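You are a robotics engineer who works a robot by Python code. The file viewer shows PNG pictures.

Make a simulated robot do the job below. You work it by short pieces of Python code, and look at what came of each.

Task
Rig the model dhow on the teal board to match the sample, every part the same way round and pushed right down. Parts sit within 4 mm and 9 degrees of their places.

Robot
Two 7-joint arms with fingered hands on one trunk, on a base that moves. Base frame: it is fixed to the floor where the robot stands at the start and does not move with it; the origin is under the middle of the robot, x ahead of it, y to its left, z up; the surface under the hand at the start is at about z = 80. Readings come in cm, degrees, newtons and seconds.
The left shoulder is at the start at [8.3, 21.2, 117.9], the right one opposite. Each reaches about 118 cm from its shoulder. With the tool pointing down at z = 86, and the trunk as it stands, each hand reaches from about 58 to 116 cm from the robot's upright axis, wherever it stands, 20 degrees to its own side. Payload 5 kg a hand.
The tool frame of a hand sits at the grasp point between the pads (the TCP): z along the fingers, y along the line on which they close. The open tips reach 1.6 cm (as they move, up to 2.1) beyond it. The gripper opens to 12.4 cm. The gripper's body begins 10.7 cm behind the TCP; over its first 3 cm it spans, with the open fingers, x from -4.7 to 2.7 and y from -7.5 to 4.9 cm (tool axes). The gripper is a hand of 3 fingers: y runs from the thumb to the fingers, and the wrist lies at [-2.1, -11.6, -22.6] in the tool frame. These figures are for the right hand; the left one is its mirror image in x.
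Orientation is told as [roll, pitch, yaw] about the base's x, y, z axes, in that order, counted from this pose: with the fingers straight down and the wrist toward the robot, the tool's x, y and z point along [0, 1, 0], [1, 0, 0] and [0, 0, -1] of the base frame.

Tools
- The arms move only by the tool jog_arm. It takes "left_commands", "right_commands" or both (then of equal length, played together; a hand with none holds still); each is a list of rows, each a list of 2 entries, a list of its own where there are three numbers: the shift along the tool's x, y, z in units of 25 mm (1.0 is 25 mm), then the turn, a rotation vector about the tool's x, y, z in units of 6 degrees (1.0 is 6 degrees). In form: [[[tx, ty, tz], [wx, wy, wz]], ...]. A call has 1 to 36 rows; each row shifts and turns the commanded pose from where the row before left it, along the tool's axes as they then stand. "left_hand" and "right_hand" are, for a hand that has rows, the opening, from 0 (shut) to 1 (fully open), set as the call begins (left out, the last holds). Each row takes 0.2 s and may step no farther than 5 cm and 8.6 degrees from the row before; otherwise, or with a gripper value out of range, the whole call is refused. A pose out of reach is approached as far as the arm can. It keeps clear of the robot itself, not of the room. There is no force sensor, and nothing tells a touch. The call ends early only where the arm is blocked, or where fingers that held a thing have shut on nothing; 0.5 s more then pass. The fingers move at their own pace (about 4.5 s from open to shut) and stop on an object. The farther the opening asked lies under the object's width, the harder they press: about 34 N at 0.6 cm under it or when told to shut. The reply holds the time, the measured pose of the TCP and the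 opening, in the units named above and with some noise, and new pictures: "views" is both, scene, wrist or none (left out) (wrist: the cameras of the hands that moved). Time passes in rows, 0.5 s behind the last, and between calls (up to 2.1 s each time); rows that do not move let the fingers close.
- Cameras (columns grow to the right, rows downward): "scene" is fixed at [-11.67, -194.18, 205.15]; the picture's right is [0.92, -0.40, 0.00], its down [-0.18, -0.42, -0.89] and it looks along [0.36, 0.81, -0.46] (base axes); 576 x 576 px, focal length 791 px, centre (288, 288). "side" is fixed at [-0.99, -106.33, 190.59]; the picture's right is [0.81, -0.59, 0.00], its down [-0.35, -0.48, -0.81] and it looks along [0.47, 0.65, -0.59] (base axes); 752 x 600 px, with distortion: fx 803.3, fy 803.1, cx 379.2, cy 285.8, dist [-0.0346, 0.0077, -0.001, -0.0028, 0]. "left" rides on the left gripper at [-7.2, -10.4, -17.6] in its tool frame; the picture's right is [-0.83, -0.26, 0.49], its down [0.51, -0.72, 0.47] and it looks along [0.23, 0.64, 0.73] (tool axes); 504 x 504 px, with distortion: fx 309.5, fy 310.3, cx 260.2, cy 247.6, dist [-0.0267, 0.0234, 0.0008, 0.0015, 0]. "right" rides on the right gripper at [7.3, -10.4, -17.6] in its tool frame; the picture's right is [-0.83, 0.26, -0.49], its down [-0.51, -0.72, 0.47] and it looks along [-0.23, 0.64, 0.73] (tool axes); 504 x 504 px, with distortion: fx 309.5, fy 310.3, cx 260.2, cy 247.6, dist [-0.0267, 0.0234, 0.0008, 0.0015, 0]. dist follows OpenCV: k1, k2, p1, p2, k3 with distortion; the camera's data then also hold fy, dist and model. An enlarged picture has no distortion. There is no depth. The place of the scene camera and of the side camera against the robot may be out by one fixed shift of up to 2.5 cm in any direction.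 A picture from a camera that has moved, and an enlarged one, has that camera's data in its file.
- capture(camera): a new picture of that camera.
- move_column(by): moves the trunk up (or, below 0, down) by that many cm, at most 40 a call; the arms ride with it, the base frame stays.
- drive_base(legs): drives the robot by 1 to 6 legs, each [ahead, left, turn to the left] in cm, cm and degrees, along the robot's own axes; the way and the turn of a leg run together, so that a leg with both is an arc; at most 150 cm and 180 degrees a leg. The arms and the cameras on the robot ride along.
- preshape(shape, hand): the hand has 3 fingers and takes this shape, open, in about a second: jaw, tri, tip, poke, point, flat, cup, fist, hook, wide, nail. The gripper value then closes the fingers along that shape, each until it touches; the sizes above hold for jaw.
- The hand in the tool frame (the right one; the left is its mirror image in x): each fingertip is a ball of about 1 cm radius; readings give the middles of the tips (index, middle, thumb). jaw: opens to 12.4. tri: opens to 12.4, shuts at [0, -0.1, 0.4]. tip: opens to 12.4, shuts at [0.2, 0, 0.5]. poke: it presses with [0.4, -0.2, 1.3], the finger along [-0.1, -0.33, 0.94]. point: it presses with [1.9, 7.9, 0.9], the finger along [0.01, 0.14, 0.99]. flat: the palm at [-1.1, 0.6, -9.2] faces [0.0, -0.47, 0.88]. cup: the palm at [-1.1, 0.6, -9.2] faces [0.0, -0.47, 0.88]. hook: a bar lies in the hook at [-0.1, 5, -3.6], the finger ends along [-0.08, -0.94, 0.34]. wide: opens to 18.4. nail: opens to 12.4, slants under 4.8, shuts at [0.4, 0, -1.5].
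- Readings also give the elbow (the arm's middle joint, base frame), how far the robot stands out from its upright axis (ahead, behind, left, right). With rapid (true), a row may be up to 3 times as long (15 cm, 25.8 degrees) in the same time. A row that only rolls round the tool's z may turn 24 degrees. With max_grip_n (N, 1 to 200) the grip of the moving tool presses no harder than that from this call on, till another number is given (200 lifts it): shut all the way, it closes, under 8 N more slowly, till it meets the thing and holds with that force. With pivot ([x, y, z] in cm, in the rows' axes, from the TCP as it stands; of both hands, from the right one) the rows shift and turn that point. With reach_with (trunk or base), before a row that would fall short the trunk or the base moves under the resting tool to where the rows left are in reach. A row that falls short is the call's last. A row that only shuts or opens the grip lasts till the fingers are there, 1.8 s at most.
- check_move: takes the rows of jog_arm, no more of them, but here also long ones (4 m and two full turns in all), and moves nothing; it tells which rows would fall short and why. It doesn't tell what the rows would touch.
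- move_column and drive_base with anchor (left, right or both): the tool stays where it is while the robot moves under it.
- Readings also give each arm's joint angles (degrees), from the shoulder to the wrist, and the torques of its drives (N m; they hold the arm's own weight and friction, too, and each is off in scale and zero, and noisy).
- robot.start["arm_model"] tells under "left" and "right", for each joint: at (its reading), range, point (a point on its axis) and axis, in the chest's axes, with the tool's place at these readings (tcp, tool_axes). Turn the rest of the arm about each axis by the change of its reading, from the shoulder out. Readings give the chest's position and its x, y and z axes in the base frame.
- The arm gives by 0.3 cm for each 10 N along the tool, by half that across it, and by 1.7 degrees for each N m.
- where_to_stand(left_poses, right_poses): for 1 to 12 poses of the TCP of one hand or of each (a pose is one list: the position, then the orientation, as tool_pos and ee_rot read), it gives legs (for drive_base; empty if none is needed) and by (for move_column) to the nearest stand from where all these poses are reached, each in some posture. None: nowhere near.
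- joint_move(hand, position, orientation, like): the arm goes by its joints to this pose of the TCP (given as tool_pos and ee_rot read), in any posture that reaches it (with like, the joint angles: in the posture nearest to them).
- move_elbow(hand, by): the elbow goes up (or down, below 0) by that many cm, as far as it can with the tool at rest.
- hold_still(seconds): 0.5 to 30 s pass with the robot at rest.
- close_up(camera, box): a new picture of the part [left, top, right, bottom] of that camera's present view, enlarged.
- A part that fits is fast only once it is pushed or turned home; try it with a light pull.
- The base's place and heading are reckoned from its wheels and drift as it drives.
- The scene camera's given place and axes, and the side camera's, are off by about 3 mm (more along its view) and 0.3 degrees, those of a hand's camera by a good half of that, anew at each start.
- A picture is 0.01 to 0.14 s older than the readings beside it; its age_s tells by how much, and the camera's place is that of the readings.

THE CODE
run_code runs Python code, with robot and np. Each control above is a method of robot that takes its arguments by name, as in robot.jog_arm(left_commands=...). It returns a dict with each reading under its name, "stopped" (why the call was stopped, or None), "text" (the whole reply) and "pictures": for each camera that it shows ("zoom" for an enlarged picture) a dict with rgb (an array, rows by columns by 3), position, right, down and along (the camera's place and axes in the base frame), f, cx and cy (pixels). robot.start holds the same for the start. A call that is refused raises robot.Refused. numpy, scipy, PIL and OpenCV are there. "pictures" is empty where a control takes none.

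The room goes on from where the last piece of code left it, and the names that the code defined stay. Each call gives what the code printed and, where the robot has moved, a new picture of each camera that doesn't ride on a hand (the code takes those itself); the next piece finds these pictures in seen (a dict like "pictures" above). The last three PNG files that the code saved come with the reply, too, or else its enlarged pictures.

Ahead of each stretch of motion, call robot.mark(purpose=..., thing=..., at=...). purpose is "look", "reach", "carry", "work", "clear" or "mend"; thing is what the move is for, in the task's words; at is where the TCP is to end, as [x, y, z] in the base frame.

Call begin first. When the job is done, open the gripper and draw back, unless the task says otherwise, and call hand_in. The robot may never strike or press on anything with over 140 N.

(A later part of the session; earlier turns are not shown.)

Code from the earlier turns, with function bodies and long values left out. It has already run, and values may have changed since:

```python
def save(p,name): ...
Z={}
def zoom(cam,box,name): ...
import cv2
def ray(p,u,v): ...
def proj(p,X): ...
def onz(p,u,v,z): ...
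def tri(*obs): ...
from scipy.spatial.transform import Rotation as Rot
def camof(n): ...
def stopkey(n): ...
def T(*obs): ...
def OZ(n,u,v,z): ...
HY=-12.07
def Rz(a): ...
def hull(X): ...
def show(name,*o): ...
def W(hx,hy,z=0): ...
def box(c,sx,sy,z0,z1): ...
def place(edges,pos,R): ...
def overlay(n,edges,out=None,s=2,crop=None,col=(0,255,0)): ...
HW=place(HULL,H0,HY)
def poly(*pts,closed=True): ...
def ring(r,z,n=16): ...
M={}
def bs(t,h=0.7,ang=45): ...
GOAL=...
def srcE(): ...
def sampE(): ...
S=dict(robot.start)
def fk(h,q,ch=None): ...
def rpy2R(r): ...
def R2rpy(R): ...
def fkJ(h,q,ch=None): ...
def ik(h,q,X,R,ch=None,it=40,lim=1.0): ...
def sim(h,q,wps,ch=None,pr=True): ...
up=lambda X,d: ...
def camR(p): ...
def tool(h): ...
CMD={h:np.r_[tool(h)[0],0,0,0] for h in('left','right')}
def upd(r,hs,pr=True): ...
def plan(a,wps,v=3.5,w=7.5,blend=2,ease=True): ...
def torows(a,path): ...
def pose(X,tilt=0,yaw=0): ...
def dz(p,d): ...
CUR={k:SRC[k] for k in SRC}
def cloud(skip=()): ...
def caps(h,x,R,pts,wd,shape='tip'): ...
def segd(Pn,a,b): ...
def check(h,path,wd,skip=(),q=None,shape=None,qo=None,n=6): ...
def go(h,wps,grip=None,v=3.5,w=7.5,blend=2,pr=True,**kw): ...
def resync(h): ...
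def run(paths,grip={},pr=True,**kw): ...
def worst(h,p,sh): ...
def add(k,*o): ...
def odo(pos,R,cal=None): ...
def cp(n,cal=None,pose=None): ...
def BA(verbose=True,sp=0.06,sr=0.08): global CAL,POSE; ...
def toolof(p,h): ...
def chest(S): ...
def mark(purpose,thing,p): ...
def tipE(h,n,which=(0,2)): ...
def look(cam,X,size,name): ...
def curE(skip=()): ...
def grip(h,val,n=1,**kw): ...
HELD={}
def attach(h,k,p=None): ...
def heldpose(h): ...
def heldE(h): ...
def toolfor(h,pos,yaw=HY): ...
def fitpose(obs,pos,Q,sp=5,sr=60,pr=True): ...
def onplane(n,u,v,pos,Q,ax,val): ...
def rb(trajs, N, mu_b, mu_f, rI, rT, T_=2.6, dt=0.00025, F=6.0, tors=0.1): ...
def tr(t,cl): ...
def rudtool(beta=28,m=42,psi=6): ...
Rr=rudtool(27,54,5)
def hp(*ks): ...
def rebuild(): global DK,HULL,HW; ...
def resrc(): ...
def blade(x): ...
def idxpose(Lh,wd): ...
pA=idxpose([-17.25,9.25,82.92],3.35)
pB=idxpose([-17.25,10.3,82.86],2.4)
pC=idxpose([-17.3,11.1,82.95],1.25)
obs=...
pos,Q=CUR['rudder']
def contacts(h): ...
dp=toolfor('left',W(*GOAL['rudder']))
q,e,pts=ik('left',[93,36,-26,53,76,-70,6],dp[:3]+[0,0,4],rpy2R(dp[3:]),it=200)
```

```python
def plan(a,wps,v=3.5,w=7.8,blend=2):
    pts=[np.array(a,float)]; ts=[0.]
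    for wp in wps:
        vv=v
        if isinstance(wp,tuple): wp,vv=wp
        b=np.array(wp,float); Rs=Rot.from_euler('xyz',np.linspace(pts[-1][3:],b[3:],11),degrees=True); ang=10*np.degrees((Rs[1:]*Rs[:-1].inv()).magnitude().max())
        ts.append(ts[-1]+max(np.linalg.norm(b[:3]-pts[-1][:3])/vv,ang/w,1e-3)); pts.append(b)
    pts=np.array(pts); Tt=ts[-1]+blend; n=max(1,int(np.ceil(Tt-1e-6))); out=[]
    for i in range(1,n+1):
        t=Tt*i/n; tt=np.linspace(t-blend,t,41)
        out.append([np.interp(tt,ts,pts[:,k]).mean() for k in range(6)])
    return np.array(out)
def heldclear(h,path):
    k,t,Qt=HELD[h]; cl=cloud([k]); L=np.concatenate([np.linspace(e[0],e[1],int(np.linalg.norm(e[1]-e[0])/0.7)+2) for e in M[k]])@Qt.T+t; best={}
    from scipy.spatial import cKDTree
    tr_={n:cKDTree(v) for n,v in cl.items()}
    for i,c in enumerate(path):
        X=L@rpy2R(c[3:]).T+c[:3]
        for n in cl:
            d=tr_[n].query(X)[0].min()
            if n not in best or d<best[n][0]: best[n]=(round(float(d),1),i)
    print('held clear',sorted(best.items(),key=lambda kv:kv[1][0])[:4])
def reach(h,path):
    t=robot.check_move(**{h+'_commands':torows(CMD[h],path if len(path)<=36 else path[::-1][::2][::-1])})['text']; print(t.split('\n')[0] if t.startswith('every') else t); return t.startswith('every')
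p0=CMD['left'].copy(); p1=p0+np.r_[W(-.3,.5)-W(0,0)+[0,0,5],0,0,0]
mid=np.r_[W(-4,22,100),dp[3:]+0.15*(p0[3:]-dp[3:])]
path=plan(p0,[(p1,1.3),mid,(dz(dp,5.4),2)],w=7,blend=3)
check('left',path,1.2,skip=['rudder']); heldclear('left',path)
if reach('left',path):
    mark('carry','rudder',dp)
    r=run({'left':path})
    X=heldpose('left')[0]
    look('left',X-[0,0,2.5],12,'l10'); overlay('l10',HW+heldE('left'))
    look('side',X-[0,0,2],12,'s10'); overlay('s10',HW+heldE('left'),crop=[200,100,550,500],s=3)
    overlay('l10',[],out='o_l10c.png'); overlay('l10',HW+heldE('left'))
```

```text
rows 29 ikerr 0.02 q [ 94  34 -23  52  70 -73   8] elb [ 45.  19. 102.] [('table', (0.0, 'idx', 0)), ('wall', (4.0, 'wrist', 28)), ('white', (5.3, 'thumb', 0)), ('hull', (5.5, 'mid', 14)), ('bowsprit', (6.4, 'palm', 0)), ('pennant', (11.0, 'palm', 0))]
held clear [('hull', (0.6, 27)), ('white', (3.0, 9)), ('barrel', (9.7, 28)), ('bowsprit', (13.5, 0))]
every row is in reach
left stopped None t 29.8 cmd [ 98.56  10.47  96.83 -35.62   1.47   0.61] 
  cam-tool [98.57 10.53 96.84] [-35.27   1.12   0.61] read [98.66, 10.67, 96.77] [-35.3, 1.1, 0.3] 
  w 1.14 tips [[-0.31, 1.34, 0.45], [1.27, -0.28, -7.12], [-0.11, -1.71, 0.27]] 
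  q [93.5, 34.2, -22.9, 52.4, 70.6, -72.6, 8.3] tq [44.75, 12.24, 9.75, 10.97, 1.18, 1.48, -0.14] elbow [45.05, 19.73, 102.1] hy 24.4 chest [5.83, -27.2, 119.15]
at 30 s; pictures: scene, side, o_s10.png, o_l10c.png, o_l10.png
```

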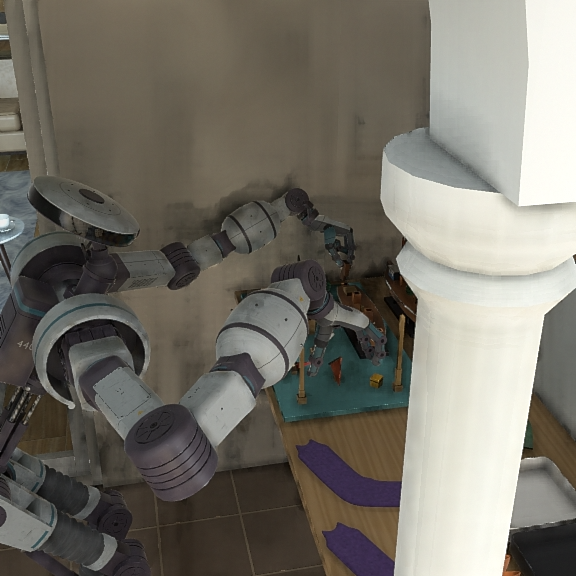

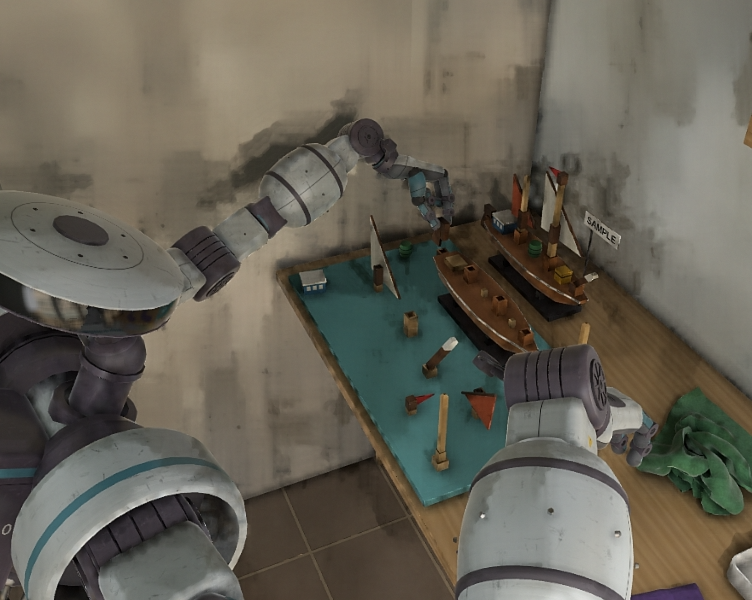

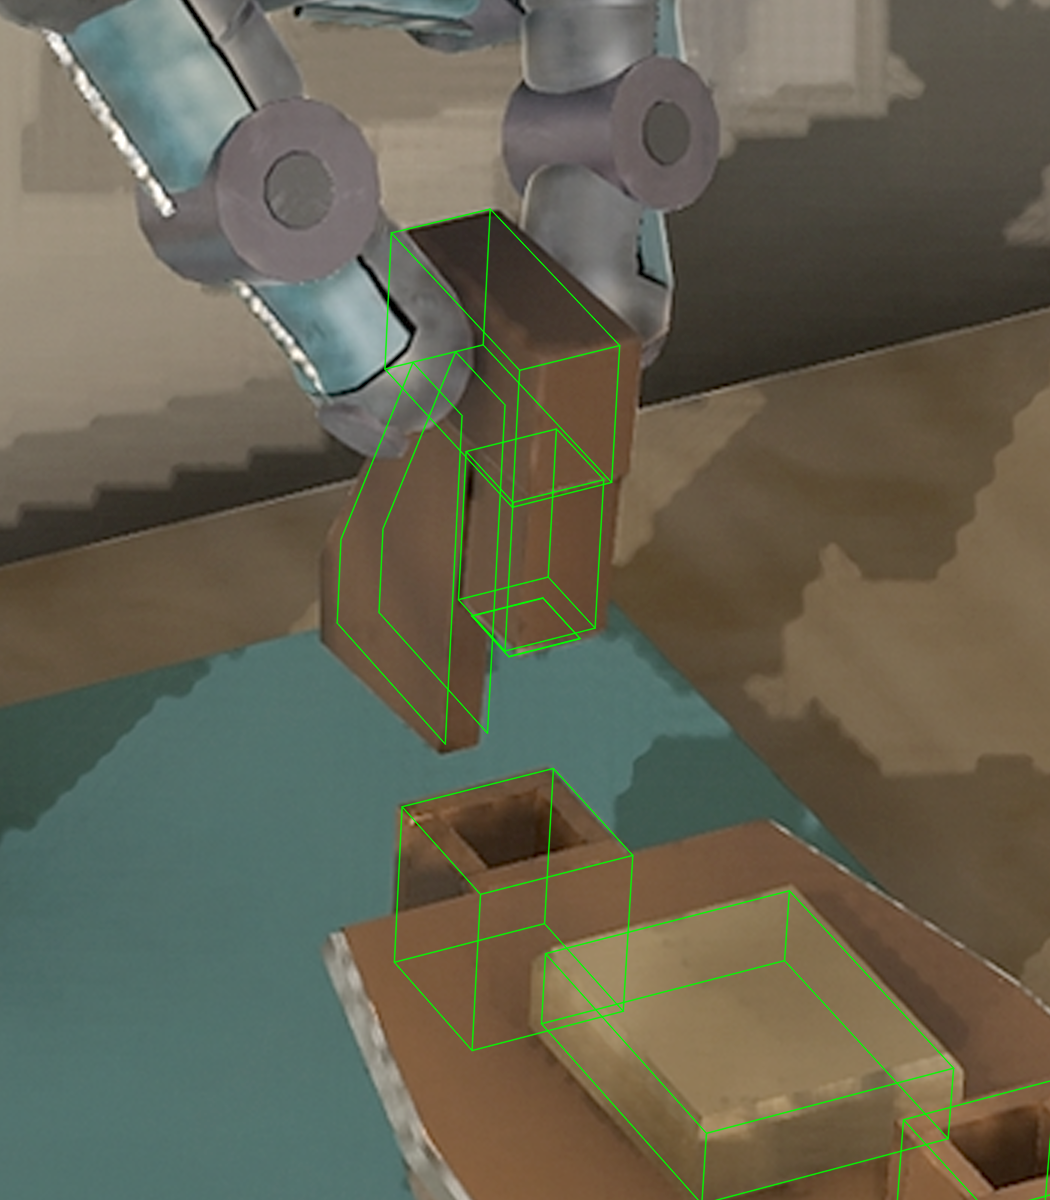

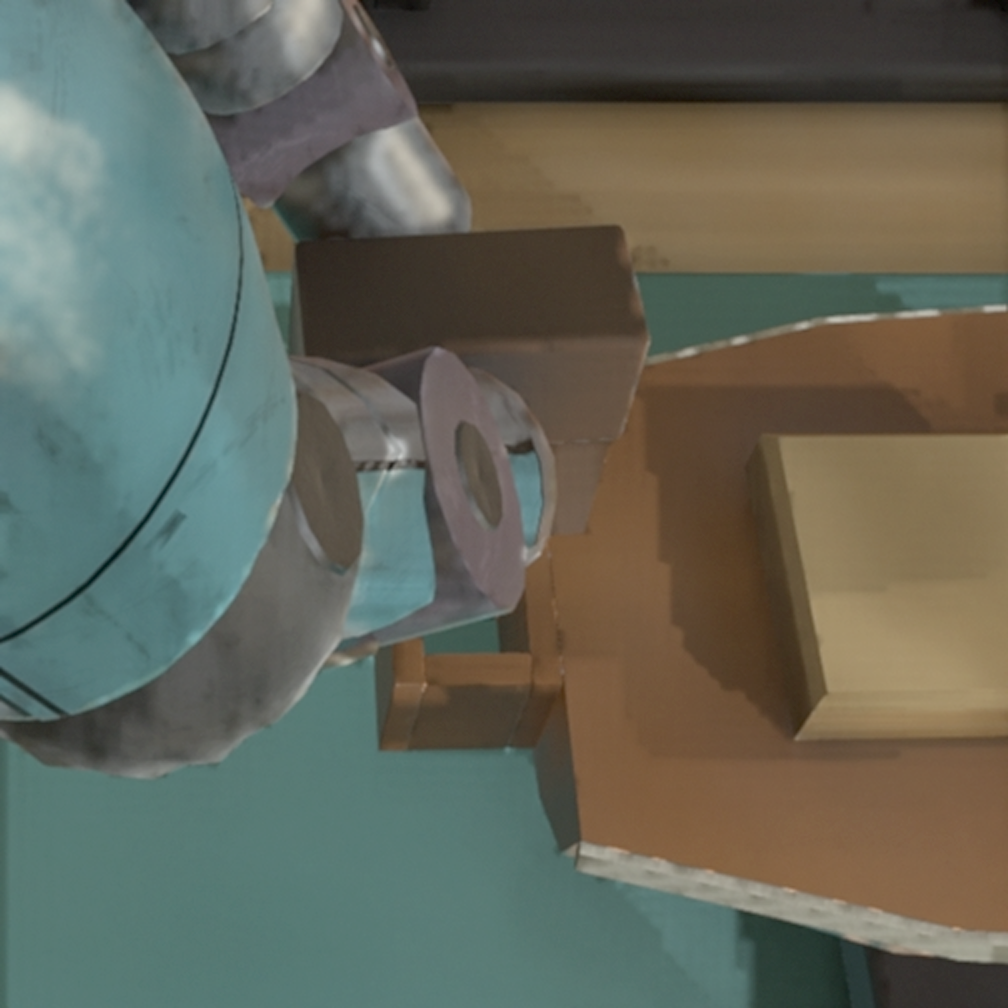

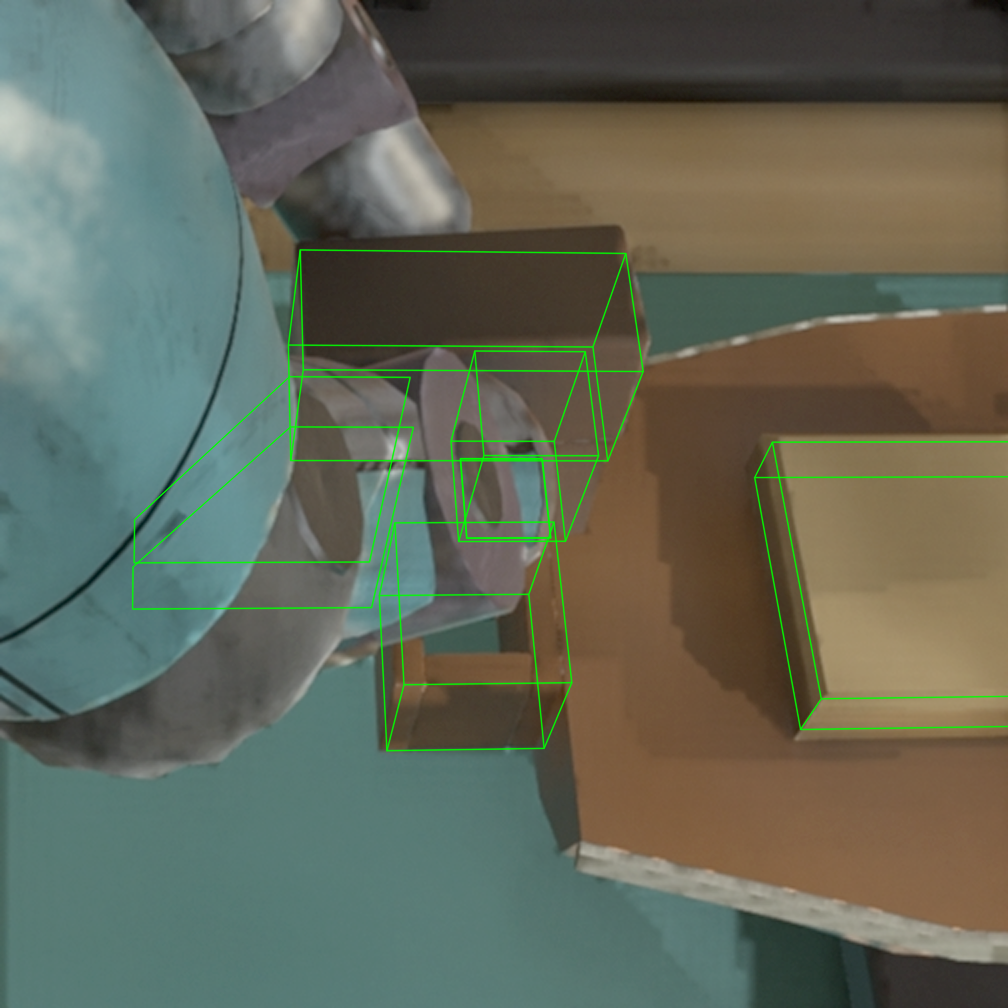

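```python
def o2(n,l,u,v): return (n,l,(u+.5)/2-.5,(v+.5)/2-.5)
def o3(n,l,u,v,c=(200,100),s=3): return (n,l,(u+.5)/s-.5+c[0],(v+.5)/s-.5+c[1])
def pt(o): return (o[0],o[2],o[3])
add('st_ns',pt(o2('l10',0,397,684))); add('rail_ns',pt(o2('l10',0,578,845)),pt(o3('s10',0,343,930)),('l_h1',105,403)); add('pl_bns',pt(o2('l10',0,795,740)),('l_h1',178,345),('r_h1',141,201))
add('sti_ns',pt(o2('l10',0,424,656)),('l_h1',41,356),('r_h1',56,95)); add('sti_nb',pt(o2('l10',0,531,654)),('l_h1',78,344),('r_h1',87,124),pt(o3('s10',0,492,868)))
D=BA(False); rebuild(); print(hp('sti_ns'),hp('sti_nb'),hp('pl_bns'),GOAL['rudder'])
obs=[o2('l10',(.69,-.72,2),623,225),o2('l10',(-.69,-.72,2),652,337),o2('l10',(-.69,-.72,0),620,440),o2('l10',(.69,2.72,2),295,241),o2('l10',(-.63,-.63,-2.2),586,532),
o3('s10',(.69,2.72,2),497,208),o3('s10',(.69,-.72,2),641,337),o3('s10',(.69,-.72,0),629,472),o3('s10',(.63,-.63,-2.2),605,628),o3('s10',(-.3,1.38,-4.93),440,754),o3('s10',(.3,1.38,-4.93),479,743),o3('s10',(-.3,4.4,-4.93),319,641)]
hpose=fitpose(obs,*heldpose('left')); print(hull(hpose[0]),Rot.from_matrix(Rz(-HY)@hpose[1]).as_rotvec(degrees=True))
attach('left','rudder',hpose); contacts('left'); print(toolfor('left',W(*GOAL['rudder'])))
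look('scene',hpose[0]-[0,0,2],12,'c10'); overlay('c10',HW+heldE('left'),crop=[170,150,410,430],s=4)
overlay('l10',HW+heldE('left')); overlay('s10',HW+heldE('left'),crop=[200,100,550,500],s=3)
```

```text
{'left': array([-0.16,  0.04,  0.11,  0.06, -0.08,  0.03]), 'right': array([ 0.04,  0.01, -0.13,  0.07, -0.01, -0.02]), 'side': array([-0.07,  0.04, -0.06, -0.08, -0.17, -0.05]), 'scene': array([ 0.03, -0.07,  0.08,  0.03,  0.3 ,  0.17]), 'shift': array([-0.79,  1.23,  0.82]), 'odo': array([ 0.08, -0.7 ,  0.19])}
[('l', array([-0.02, -0.01,  0.01,  0.04,  0.  , -0.04])), ('l', array([-0.  , -0.  , -0.03,  0.  , -0.03,  0.01])), ('l', array([ 0.01, -0.  , -0.01, -0.02,  0.02,  0.03])), ('l', array([ 0.02,  0.03,  0.01,  0.01, -0.03,  0.  ])), ('l', array([ 0.  , -0.01, -0.  , -0.01,  0.  ,  0.  ])), ('r', array([-0.  , -0.  ,  0.01,  0.05, -0.  ,  0.02])), ('r', array([-0.01,  0.  ,  0.  , -0.05, -0.01, -0.01]))]
mz_fs [ 1.12 12.94 93.23] [1.4 4.8 1.1 0.9]
mn_nb [-1.04 -0.88 93.37] [4.2 1.1 0.8 2.3]
line [0.   0.06] deck 89.86506441183342
[[ 0.1   0.13 93.44]
 [ 0.08 12.02 93.14]
 [ 0.07 -9.91 92.36]
 [ 0.09 24.63 89.85]
 [ 0.06  6.13 91.74]
 [-0.01 -4.98 91.85]]
[-0.61 25.35 89.81] [-0.62 23.98 89.85] [-1.71 20.71 89.79] (np.float64(0.09131584333129142), np.float64(24.63209297648254), np.float64(89.84506441183342))
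shift [ 0.1  -0.15  0.12] turn [-1.1   3.88  3.22] sd [0.03 0.02 0.04 0.47 0.49 0.72] px [0.2 1.7 0.8 2.6 0.4 0.4 1.3 1.1 0.8 0.4 0.4 0. ]
[ 0.21 24.55 95.4 ] [-1.47  3.32  3.2 ]
held [-0.75 -0.4   2.31]
tips in part frame [array([1.43, 1.67, 1.36]), array([-1.31,  6.88,  6.63]), array([-1.62,  1.44,  1.26])]
tool axes in part frame (cols)
 [[-0.11  0.99  0.13]
 [ 0.82  0.16 -0.55]
 [-0.57  0.04 -0.82]]
[ 98.49  10.58  91.34 -34.47  -2.41  -2.6 ]
at 30 s; pictures: o_c10.png, o_l10.png, o_s10.png
```

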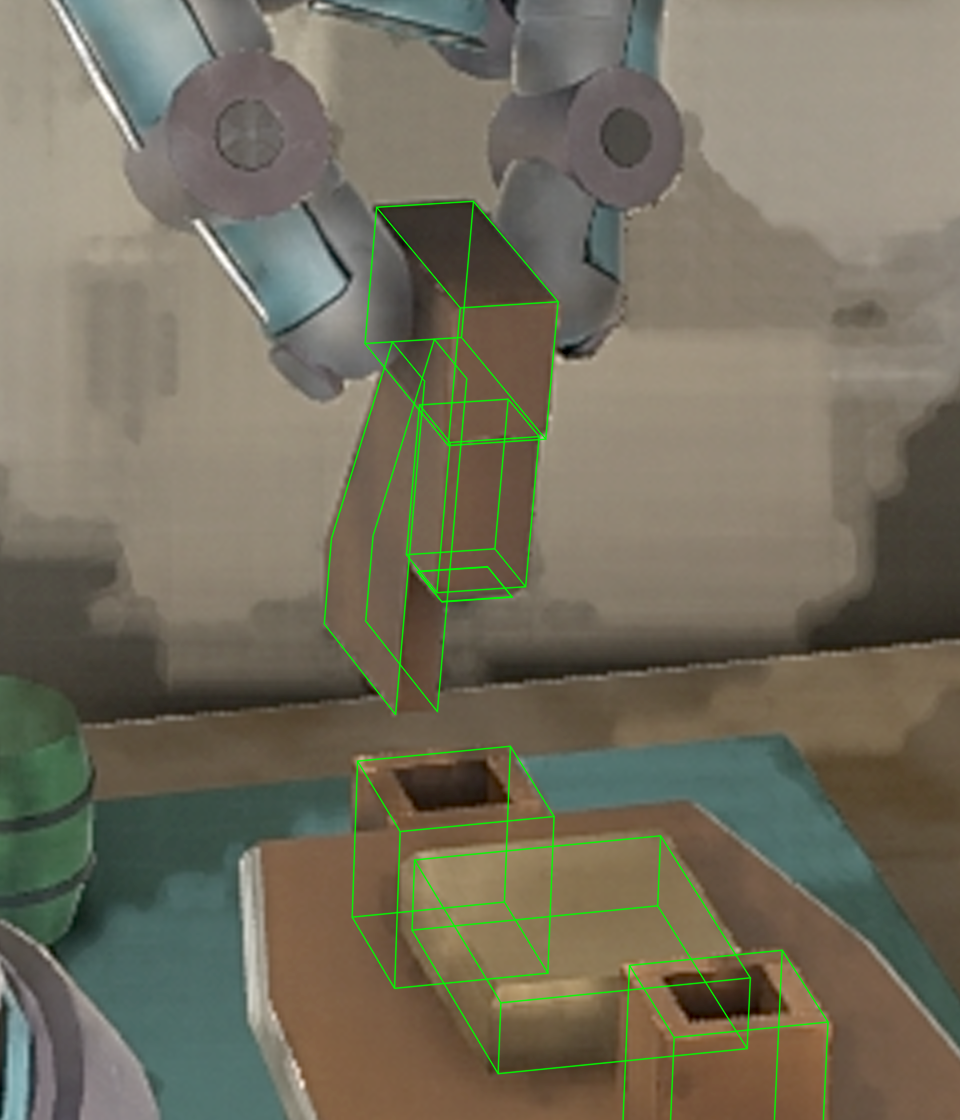

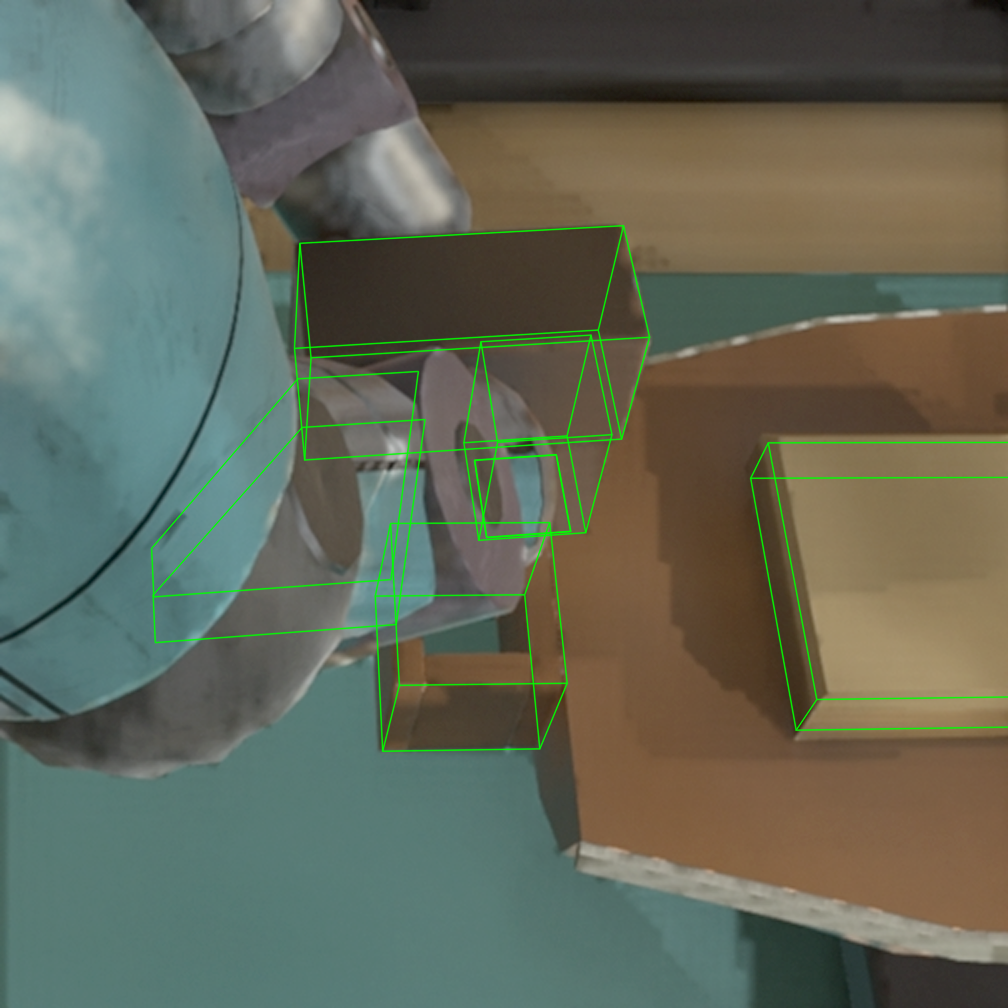

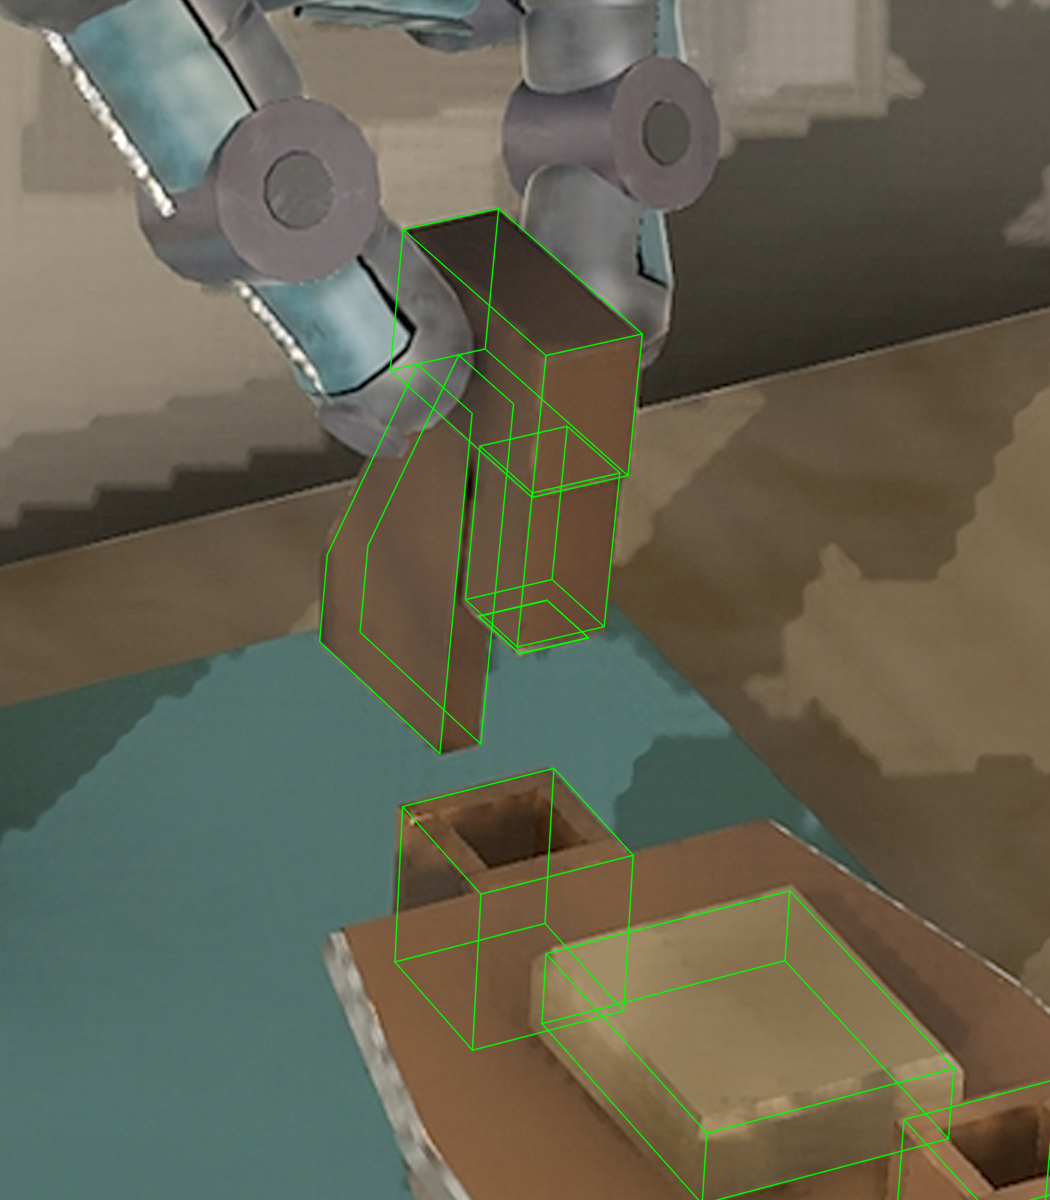

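```python
def cmdfor(h,pos,yaw=HY):
    d=toolfor(h,pos,yaw); x,R=tool(h); Rc=rpy2R(CMD[h][3:])
    return np.r_[d[:3]+CMD[h][:3]-x,R2rpy(rpy2R(d[3:])@R.T@Rc)]
GOAL['rudder']=(0.06,24.665,89.84)
dp=cmdfor('left',W(*GOAL['rudder'])); print(dp)
path=plan(CMD['left'],[(dz(dp,4.6),.7),(dz(dp,2.8),.8),(dz(dp,1.9),.3)],w=3)
check('left',path,1.2,skip=['rudder'])
r=run({'left':path})
X=heldpose('left')[0]
look('left',X-[0,0,1],10,'l11'); overlay('l11',HW+heldE('left'))
look('side',X-[0,0,1],12,'s11'); overlay('s11',heldE('left'),crop=[240,170,520,420],s=4); overlay('l11',heldE('left'))
```

```text
[ 98.45  10.57  91.32 -34.82  -2.06  -2.6 ]
rows 9 ikerr 0.02 q [ 91  34 -22  51  73 -70   1] elb [ 44.  19. 100.] [('hull', (2.0, 'thumb', 8)), ('wall', (3.5, 'wrist', 3)), ('white', (5.4, 'flange', 8)), ('table', (9.8, 'thumb', 8)), ('cabin', (11.2, 'fore', 8)), ('barrel', (11.7, 'mid', 8))]
left stopped None t 31.7 cmd [ 98.45  10.57  93.22 -34.82  -2.06  -2.6 ] 
  cam-tool [98.61 10.35 93.38] [-35.01  -1.84  -2.37] read [98.54, 10.86, 93.23] [-35.1, -1.7, -2.7] 
  w 1.15 tips [[-0.29, 1.25, 0.45], [1.27, -0.28, -7.12], [0.03, -1.74, 0.31]] 
  q [90.7, 33.7, -21.4, 51.4, 72.6, -70.0, 1.5] tq [45.19, 13.27, 10.04, 11.44, 1.32, 1.24, -0.28] elbow [44.69, 18.87, 100.48] hy 23.4 chest [5.84, -27.19, 119.13]
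at 32 s; pictures: scene, side, s11.png, o_s11.png, o_l11.png
```

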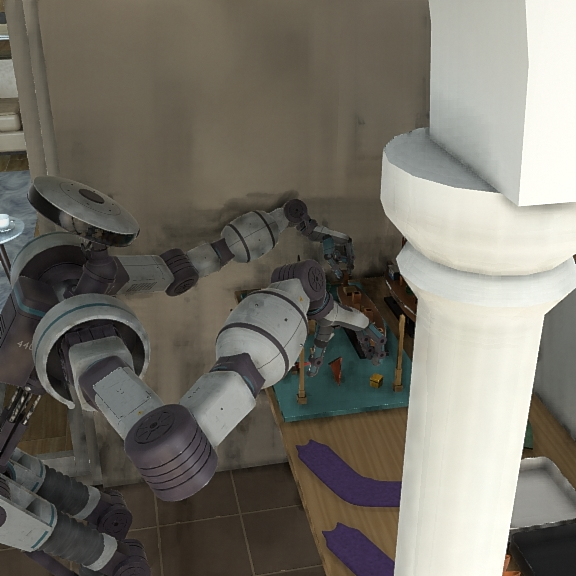

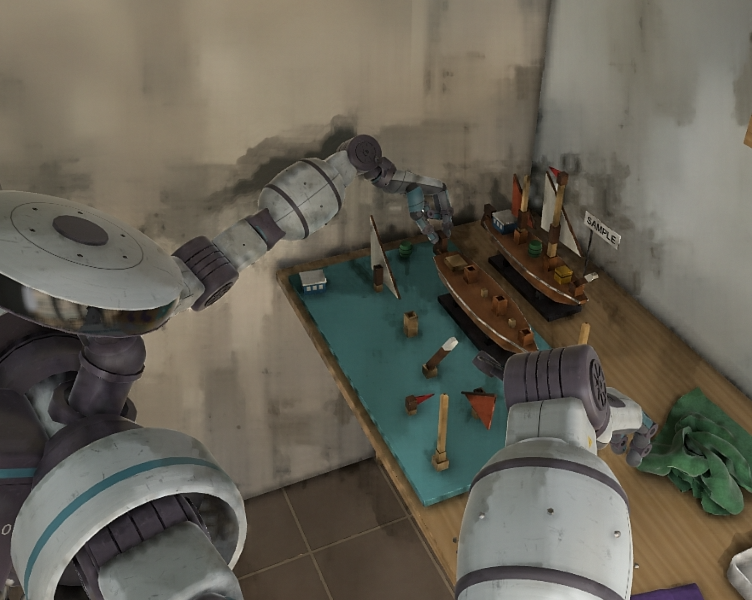

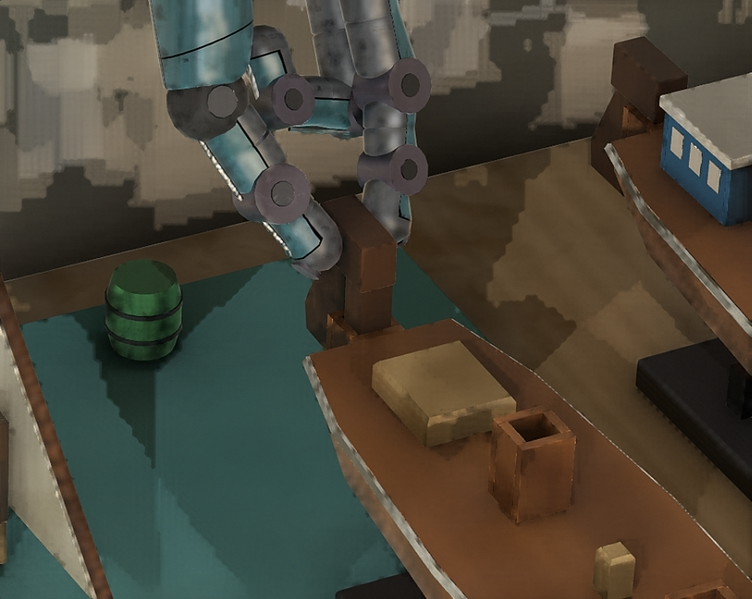

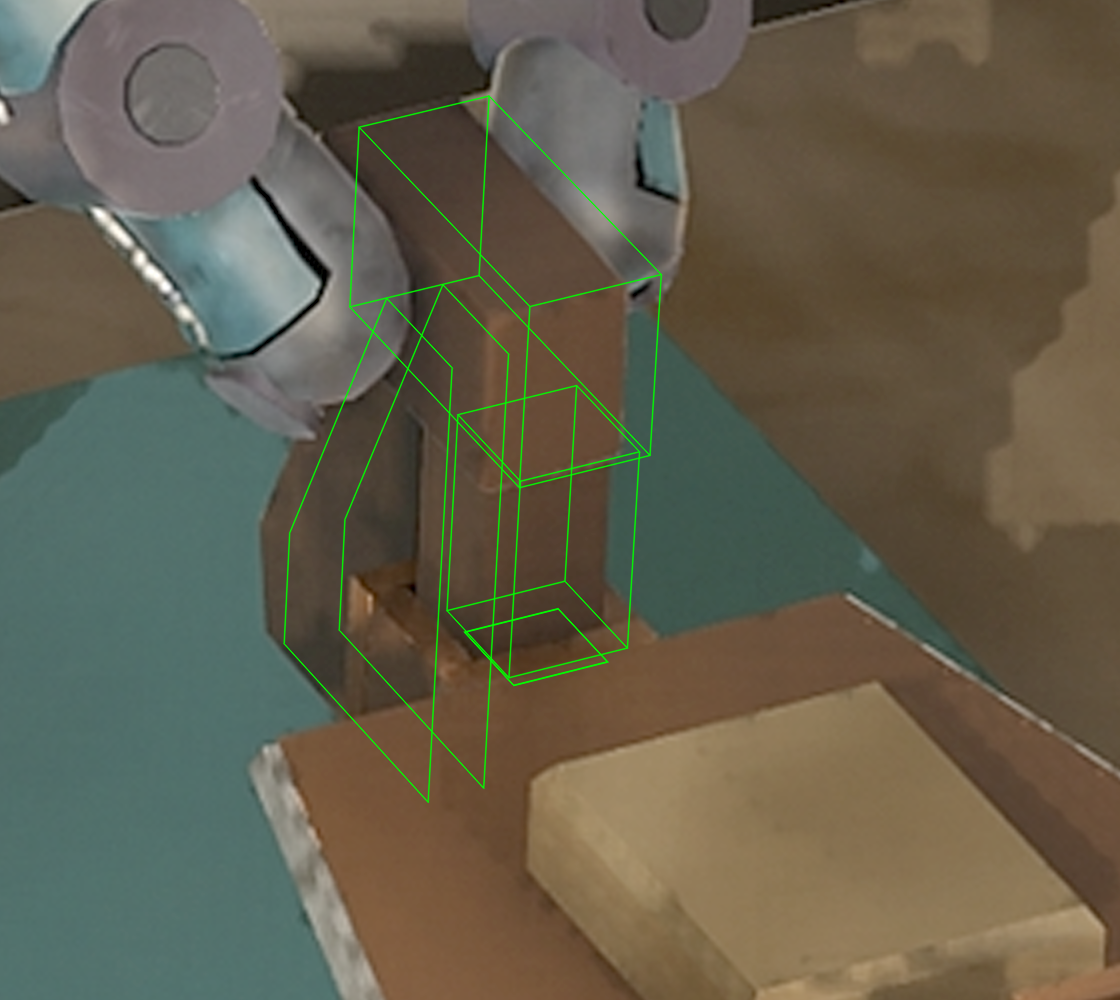

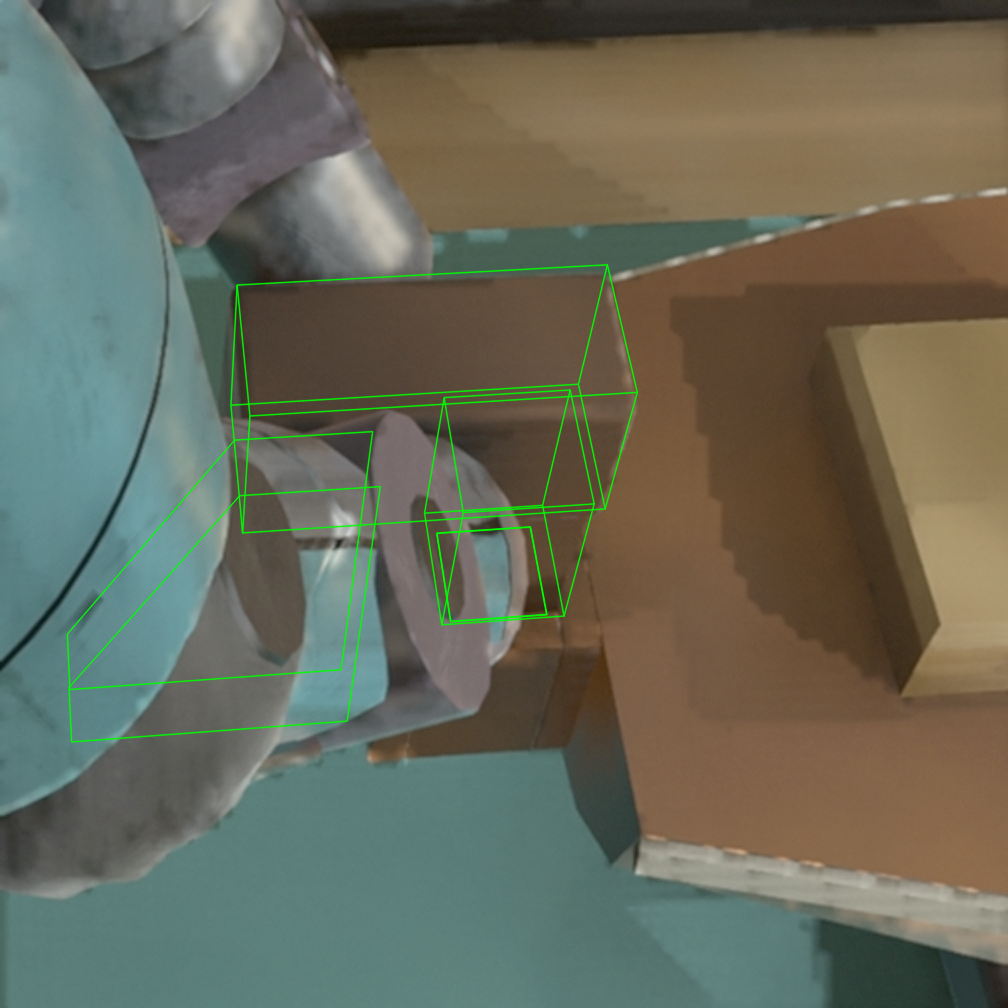

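```python
def force(h,t0,t1=None):
    t1=S[h+'_joint torques'] if t1 is None else t1
    J=fkJ(h,S[h+'_joint angles'])[3][:3]/100; w=1/np.array([1,1,1,.7,.25,.25,.15])
    return -np.linalg.lstsq((J*w).T,(np.array(t1)-np.array(t0))*w,rcond=None)[0]
tq0=S['left_joint torques']
mark('work','rudder',dp)
go('left',[(dz(dp,0.4),.5),(dz(dp,-0.35),.25)],grip=0,max_grip_n=16)
print('F',force('left',tq0))
G=place(M['rudder'],W(*GOAL['rudder']),HY)
X=W(*GOAL['rudder'])
look('left',X,10,'l12'); 
look('side',X,12,'s12'); overlay('s12',G,crop=[240,170,520,420],s=4); overlay('l12',heldE('left'))
```

```text
left stopped None t 33.5 cmd [ 98.45  10.57  90.97 -34.82  -2.06  -2.6 ] 
  cam-tool [98.57 10.41 91.29] [-35.03  -1.98  -2.42] read [98.68, 10.81, 91.19] [-35.1, -1.7, -2.7] 
  w 1.13 tips [[-0.29, 1.25, 0.45], [1.27, -0.28, -7.12], [-0.11, -1.58, 0.25]] 
  q [89.6, 33.2, -21.0, 50.5, 72.8, -68.9, 0.0] tq [39.76, 12.92, 7.65, 9.46, 0.7, 0.65, -0.48] elbow [44.37, 18.92, 99.76] hy 23.4 chest [5.8, -27.21, 119.14]
F [0.43 0.43 5.33]
at 34 s; pictures: scene, side, s12.png, o_s12.png, o_l12.png
```

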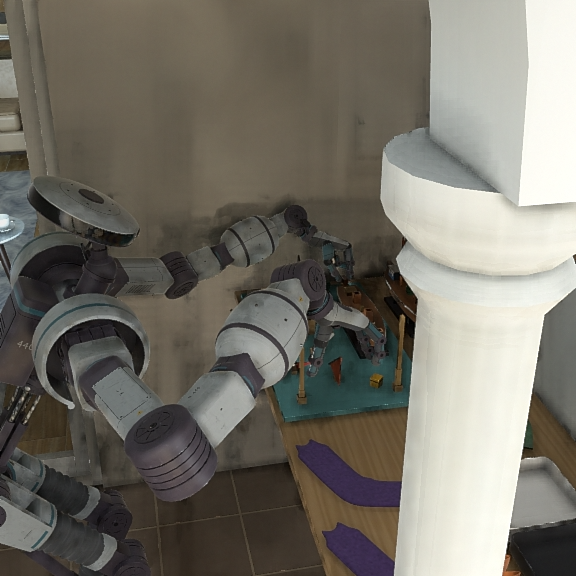

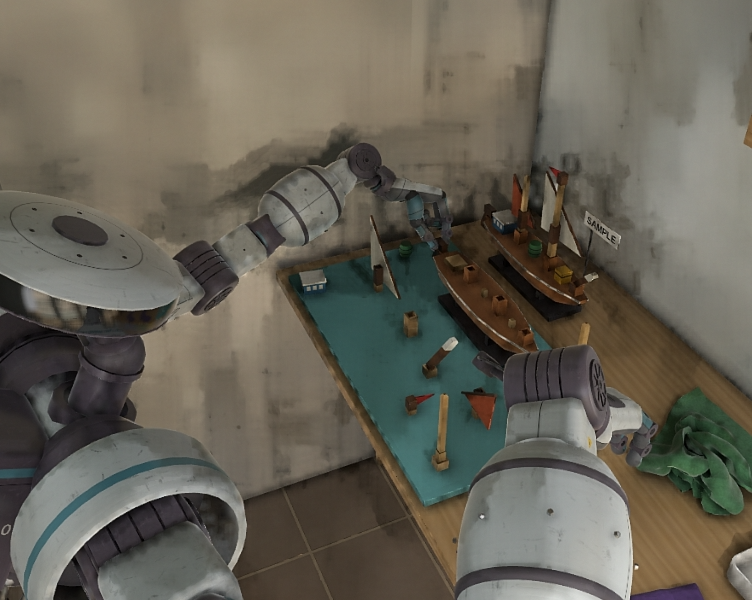

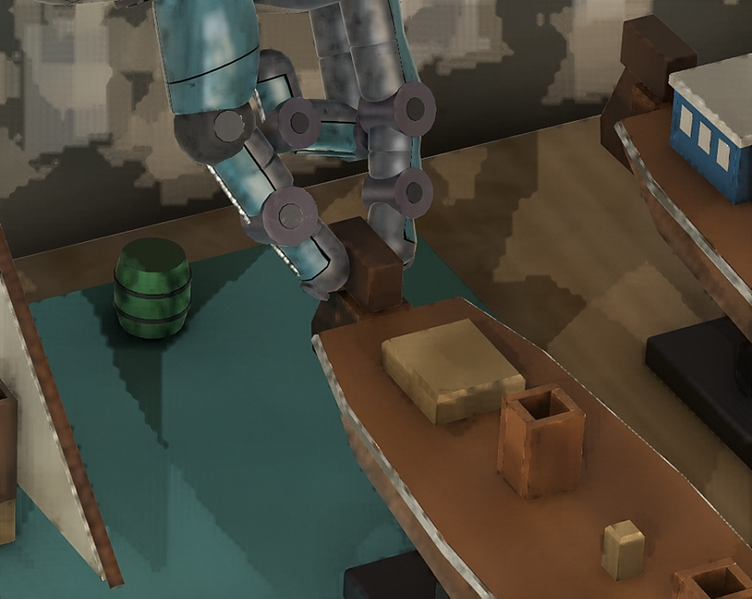

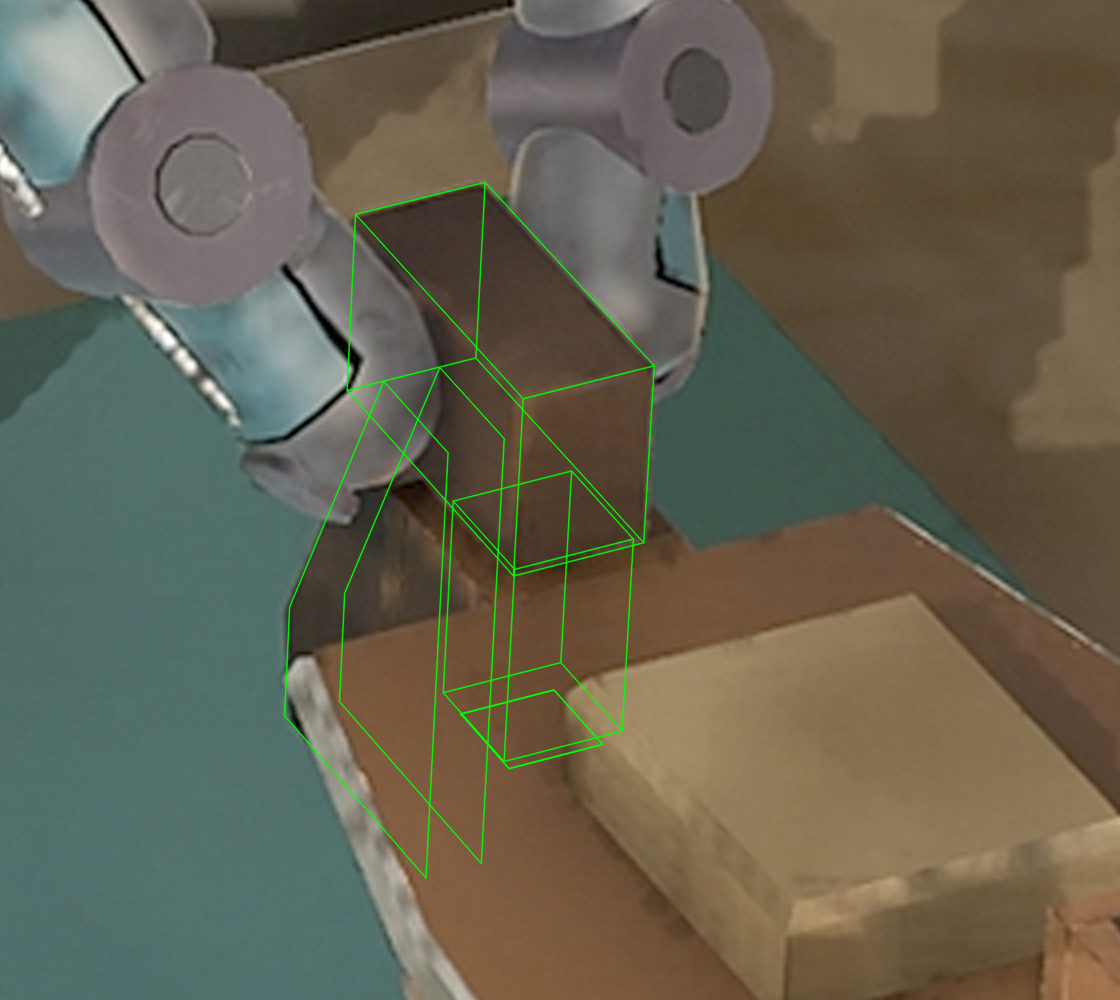

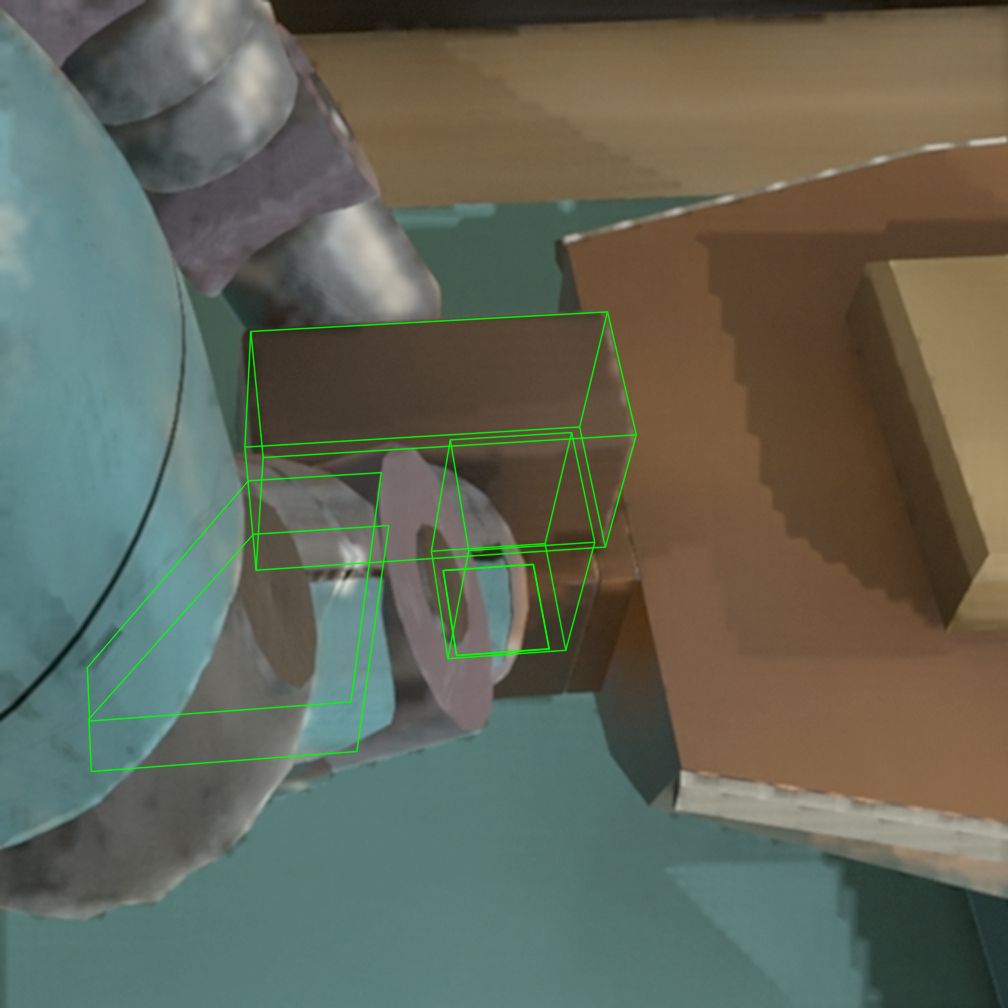

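```python
def moved(a,b,X,hw=22):
    """apparent rise (cm) and sideways shift of the patch at X between two equal zooms of a fixed camera"""
    q=cp(a); u,v=np.round(proj(q,X)).astype(int); g=lambda n:cv2.resize(np.asarray(Z[n]['rgb']).astype(np.float32),None,fx=4,fy=4,interpolation=cv2.INTER_CUBIC)
    A=g(a)[4*(v-hw):4*(v+hw),4*(u-hw):4*(u+hw)]; m=16; B=g(b)[4*(v-hw-m):4*(v+hw+m),4*(u-hw-m):4*(u+hw+m)]
    _,sc,_,l=cv2.minMaxLoc(cv2.matchTemplate(B,A,cv2.TM_CCOEFF_NORMED)); d=np.array(l)/4-m; e=proj(q,np.array(X)+[0,0,1])-proj(q,X)
    print('rise %.2f cm'%(d@e/(e@e)),'px',d,'score %.2f'%sc)
go('left',[(dz(dp,-0.7),.25)],blend=1); print('F',force('left',tq0))
look('side',X,12,'s13'); moved('s12','s13',W(.6,24,91.8),14)
go('left',[(dz(dp,0.15),.4)],blend=1); print('F',force('left',tq0))
look('side',X,12,'s14'); moved('s13','s14',W(.6,24,91.8),14)
overlay('s13',G,crop=[240,170,520,420],s=4); overlay('s14',G,crop=[240,170,520,420],s=4)
```

```text
left stopped None t 34.3 cmd [ 98.45  10.57  90.62 -34.82  -2.06  -2.6 ] 
  cam-tool [98.51 10.44 91.09] [-34.91  -2.28  -2.4 ] read [98.67, 10.84, 91.14] [-35.0, -2.1, -2.7] 
  w 1.15 tips [[-0.29, 1.25, 0.45], [1.27, -0.28, -7.12], [-0.11, -1.58, 0.25]] 
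  q [89.4, 33.3, -20.9, 50.6, 72.7, -68.6, -0.3] tq [36.33, 12.11, 6.41, 7.09, -0.12, -0.15, -0.61] elbow [44.09, 19.08, 99.14] hy 23.5 chest [5.9, -27.26, 119.09]
F [1.51 0.29 9.7 ]
rise -0.01 cm px [0.25 0.25] score 0.95
left stopped None t 35.5 cmd [ 98.45  10.57  91.47 -34.82  -2.06  -2.6 ] 
  cam-tool [98.52 10.6  91.47] [-34.67  -2.14  -2.42] read [98.6, 10.79, 91.49] [-34.7, -2.0, -2.7] 
  w 1.14 tips [[-0.29, 1.25, 0.45], [1.27, -0.28, -7.12], [-0.11, -1.58, 0.25]] 
  q [89.4, 33.4, -21.0, 51.2, 72.4, -68.9, 0.3] tq [44.71, 13.71, 10.4, 12.1, 1.14, 1.25, -0.24] elbow [44.24, 18.84, 99.47] hy 23.3 chest [6.03, -27.28, 119.13]
F [ 0.14 -0.38 -0.1 ]
rise 0.20 cm px [-1.  -4.5] score 0.91
at 35 s; pictures: scene, side, s14.png, o_s13.png, o_s14.png
```

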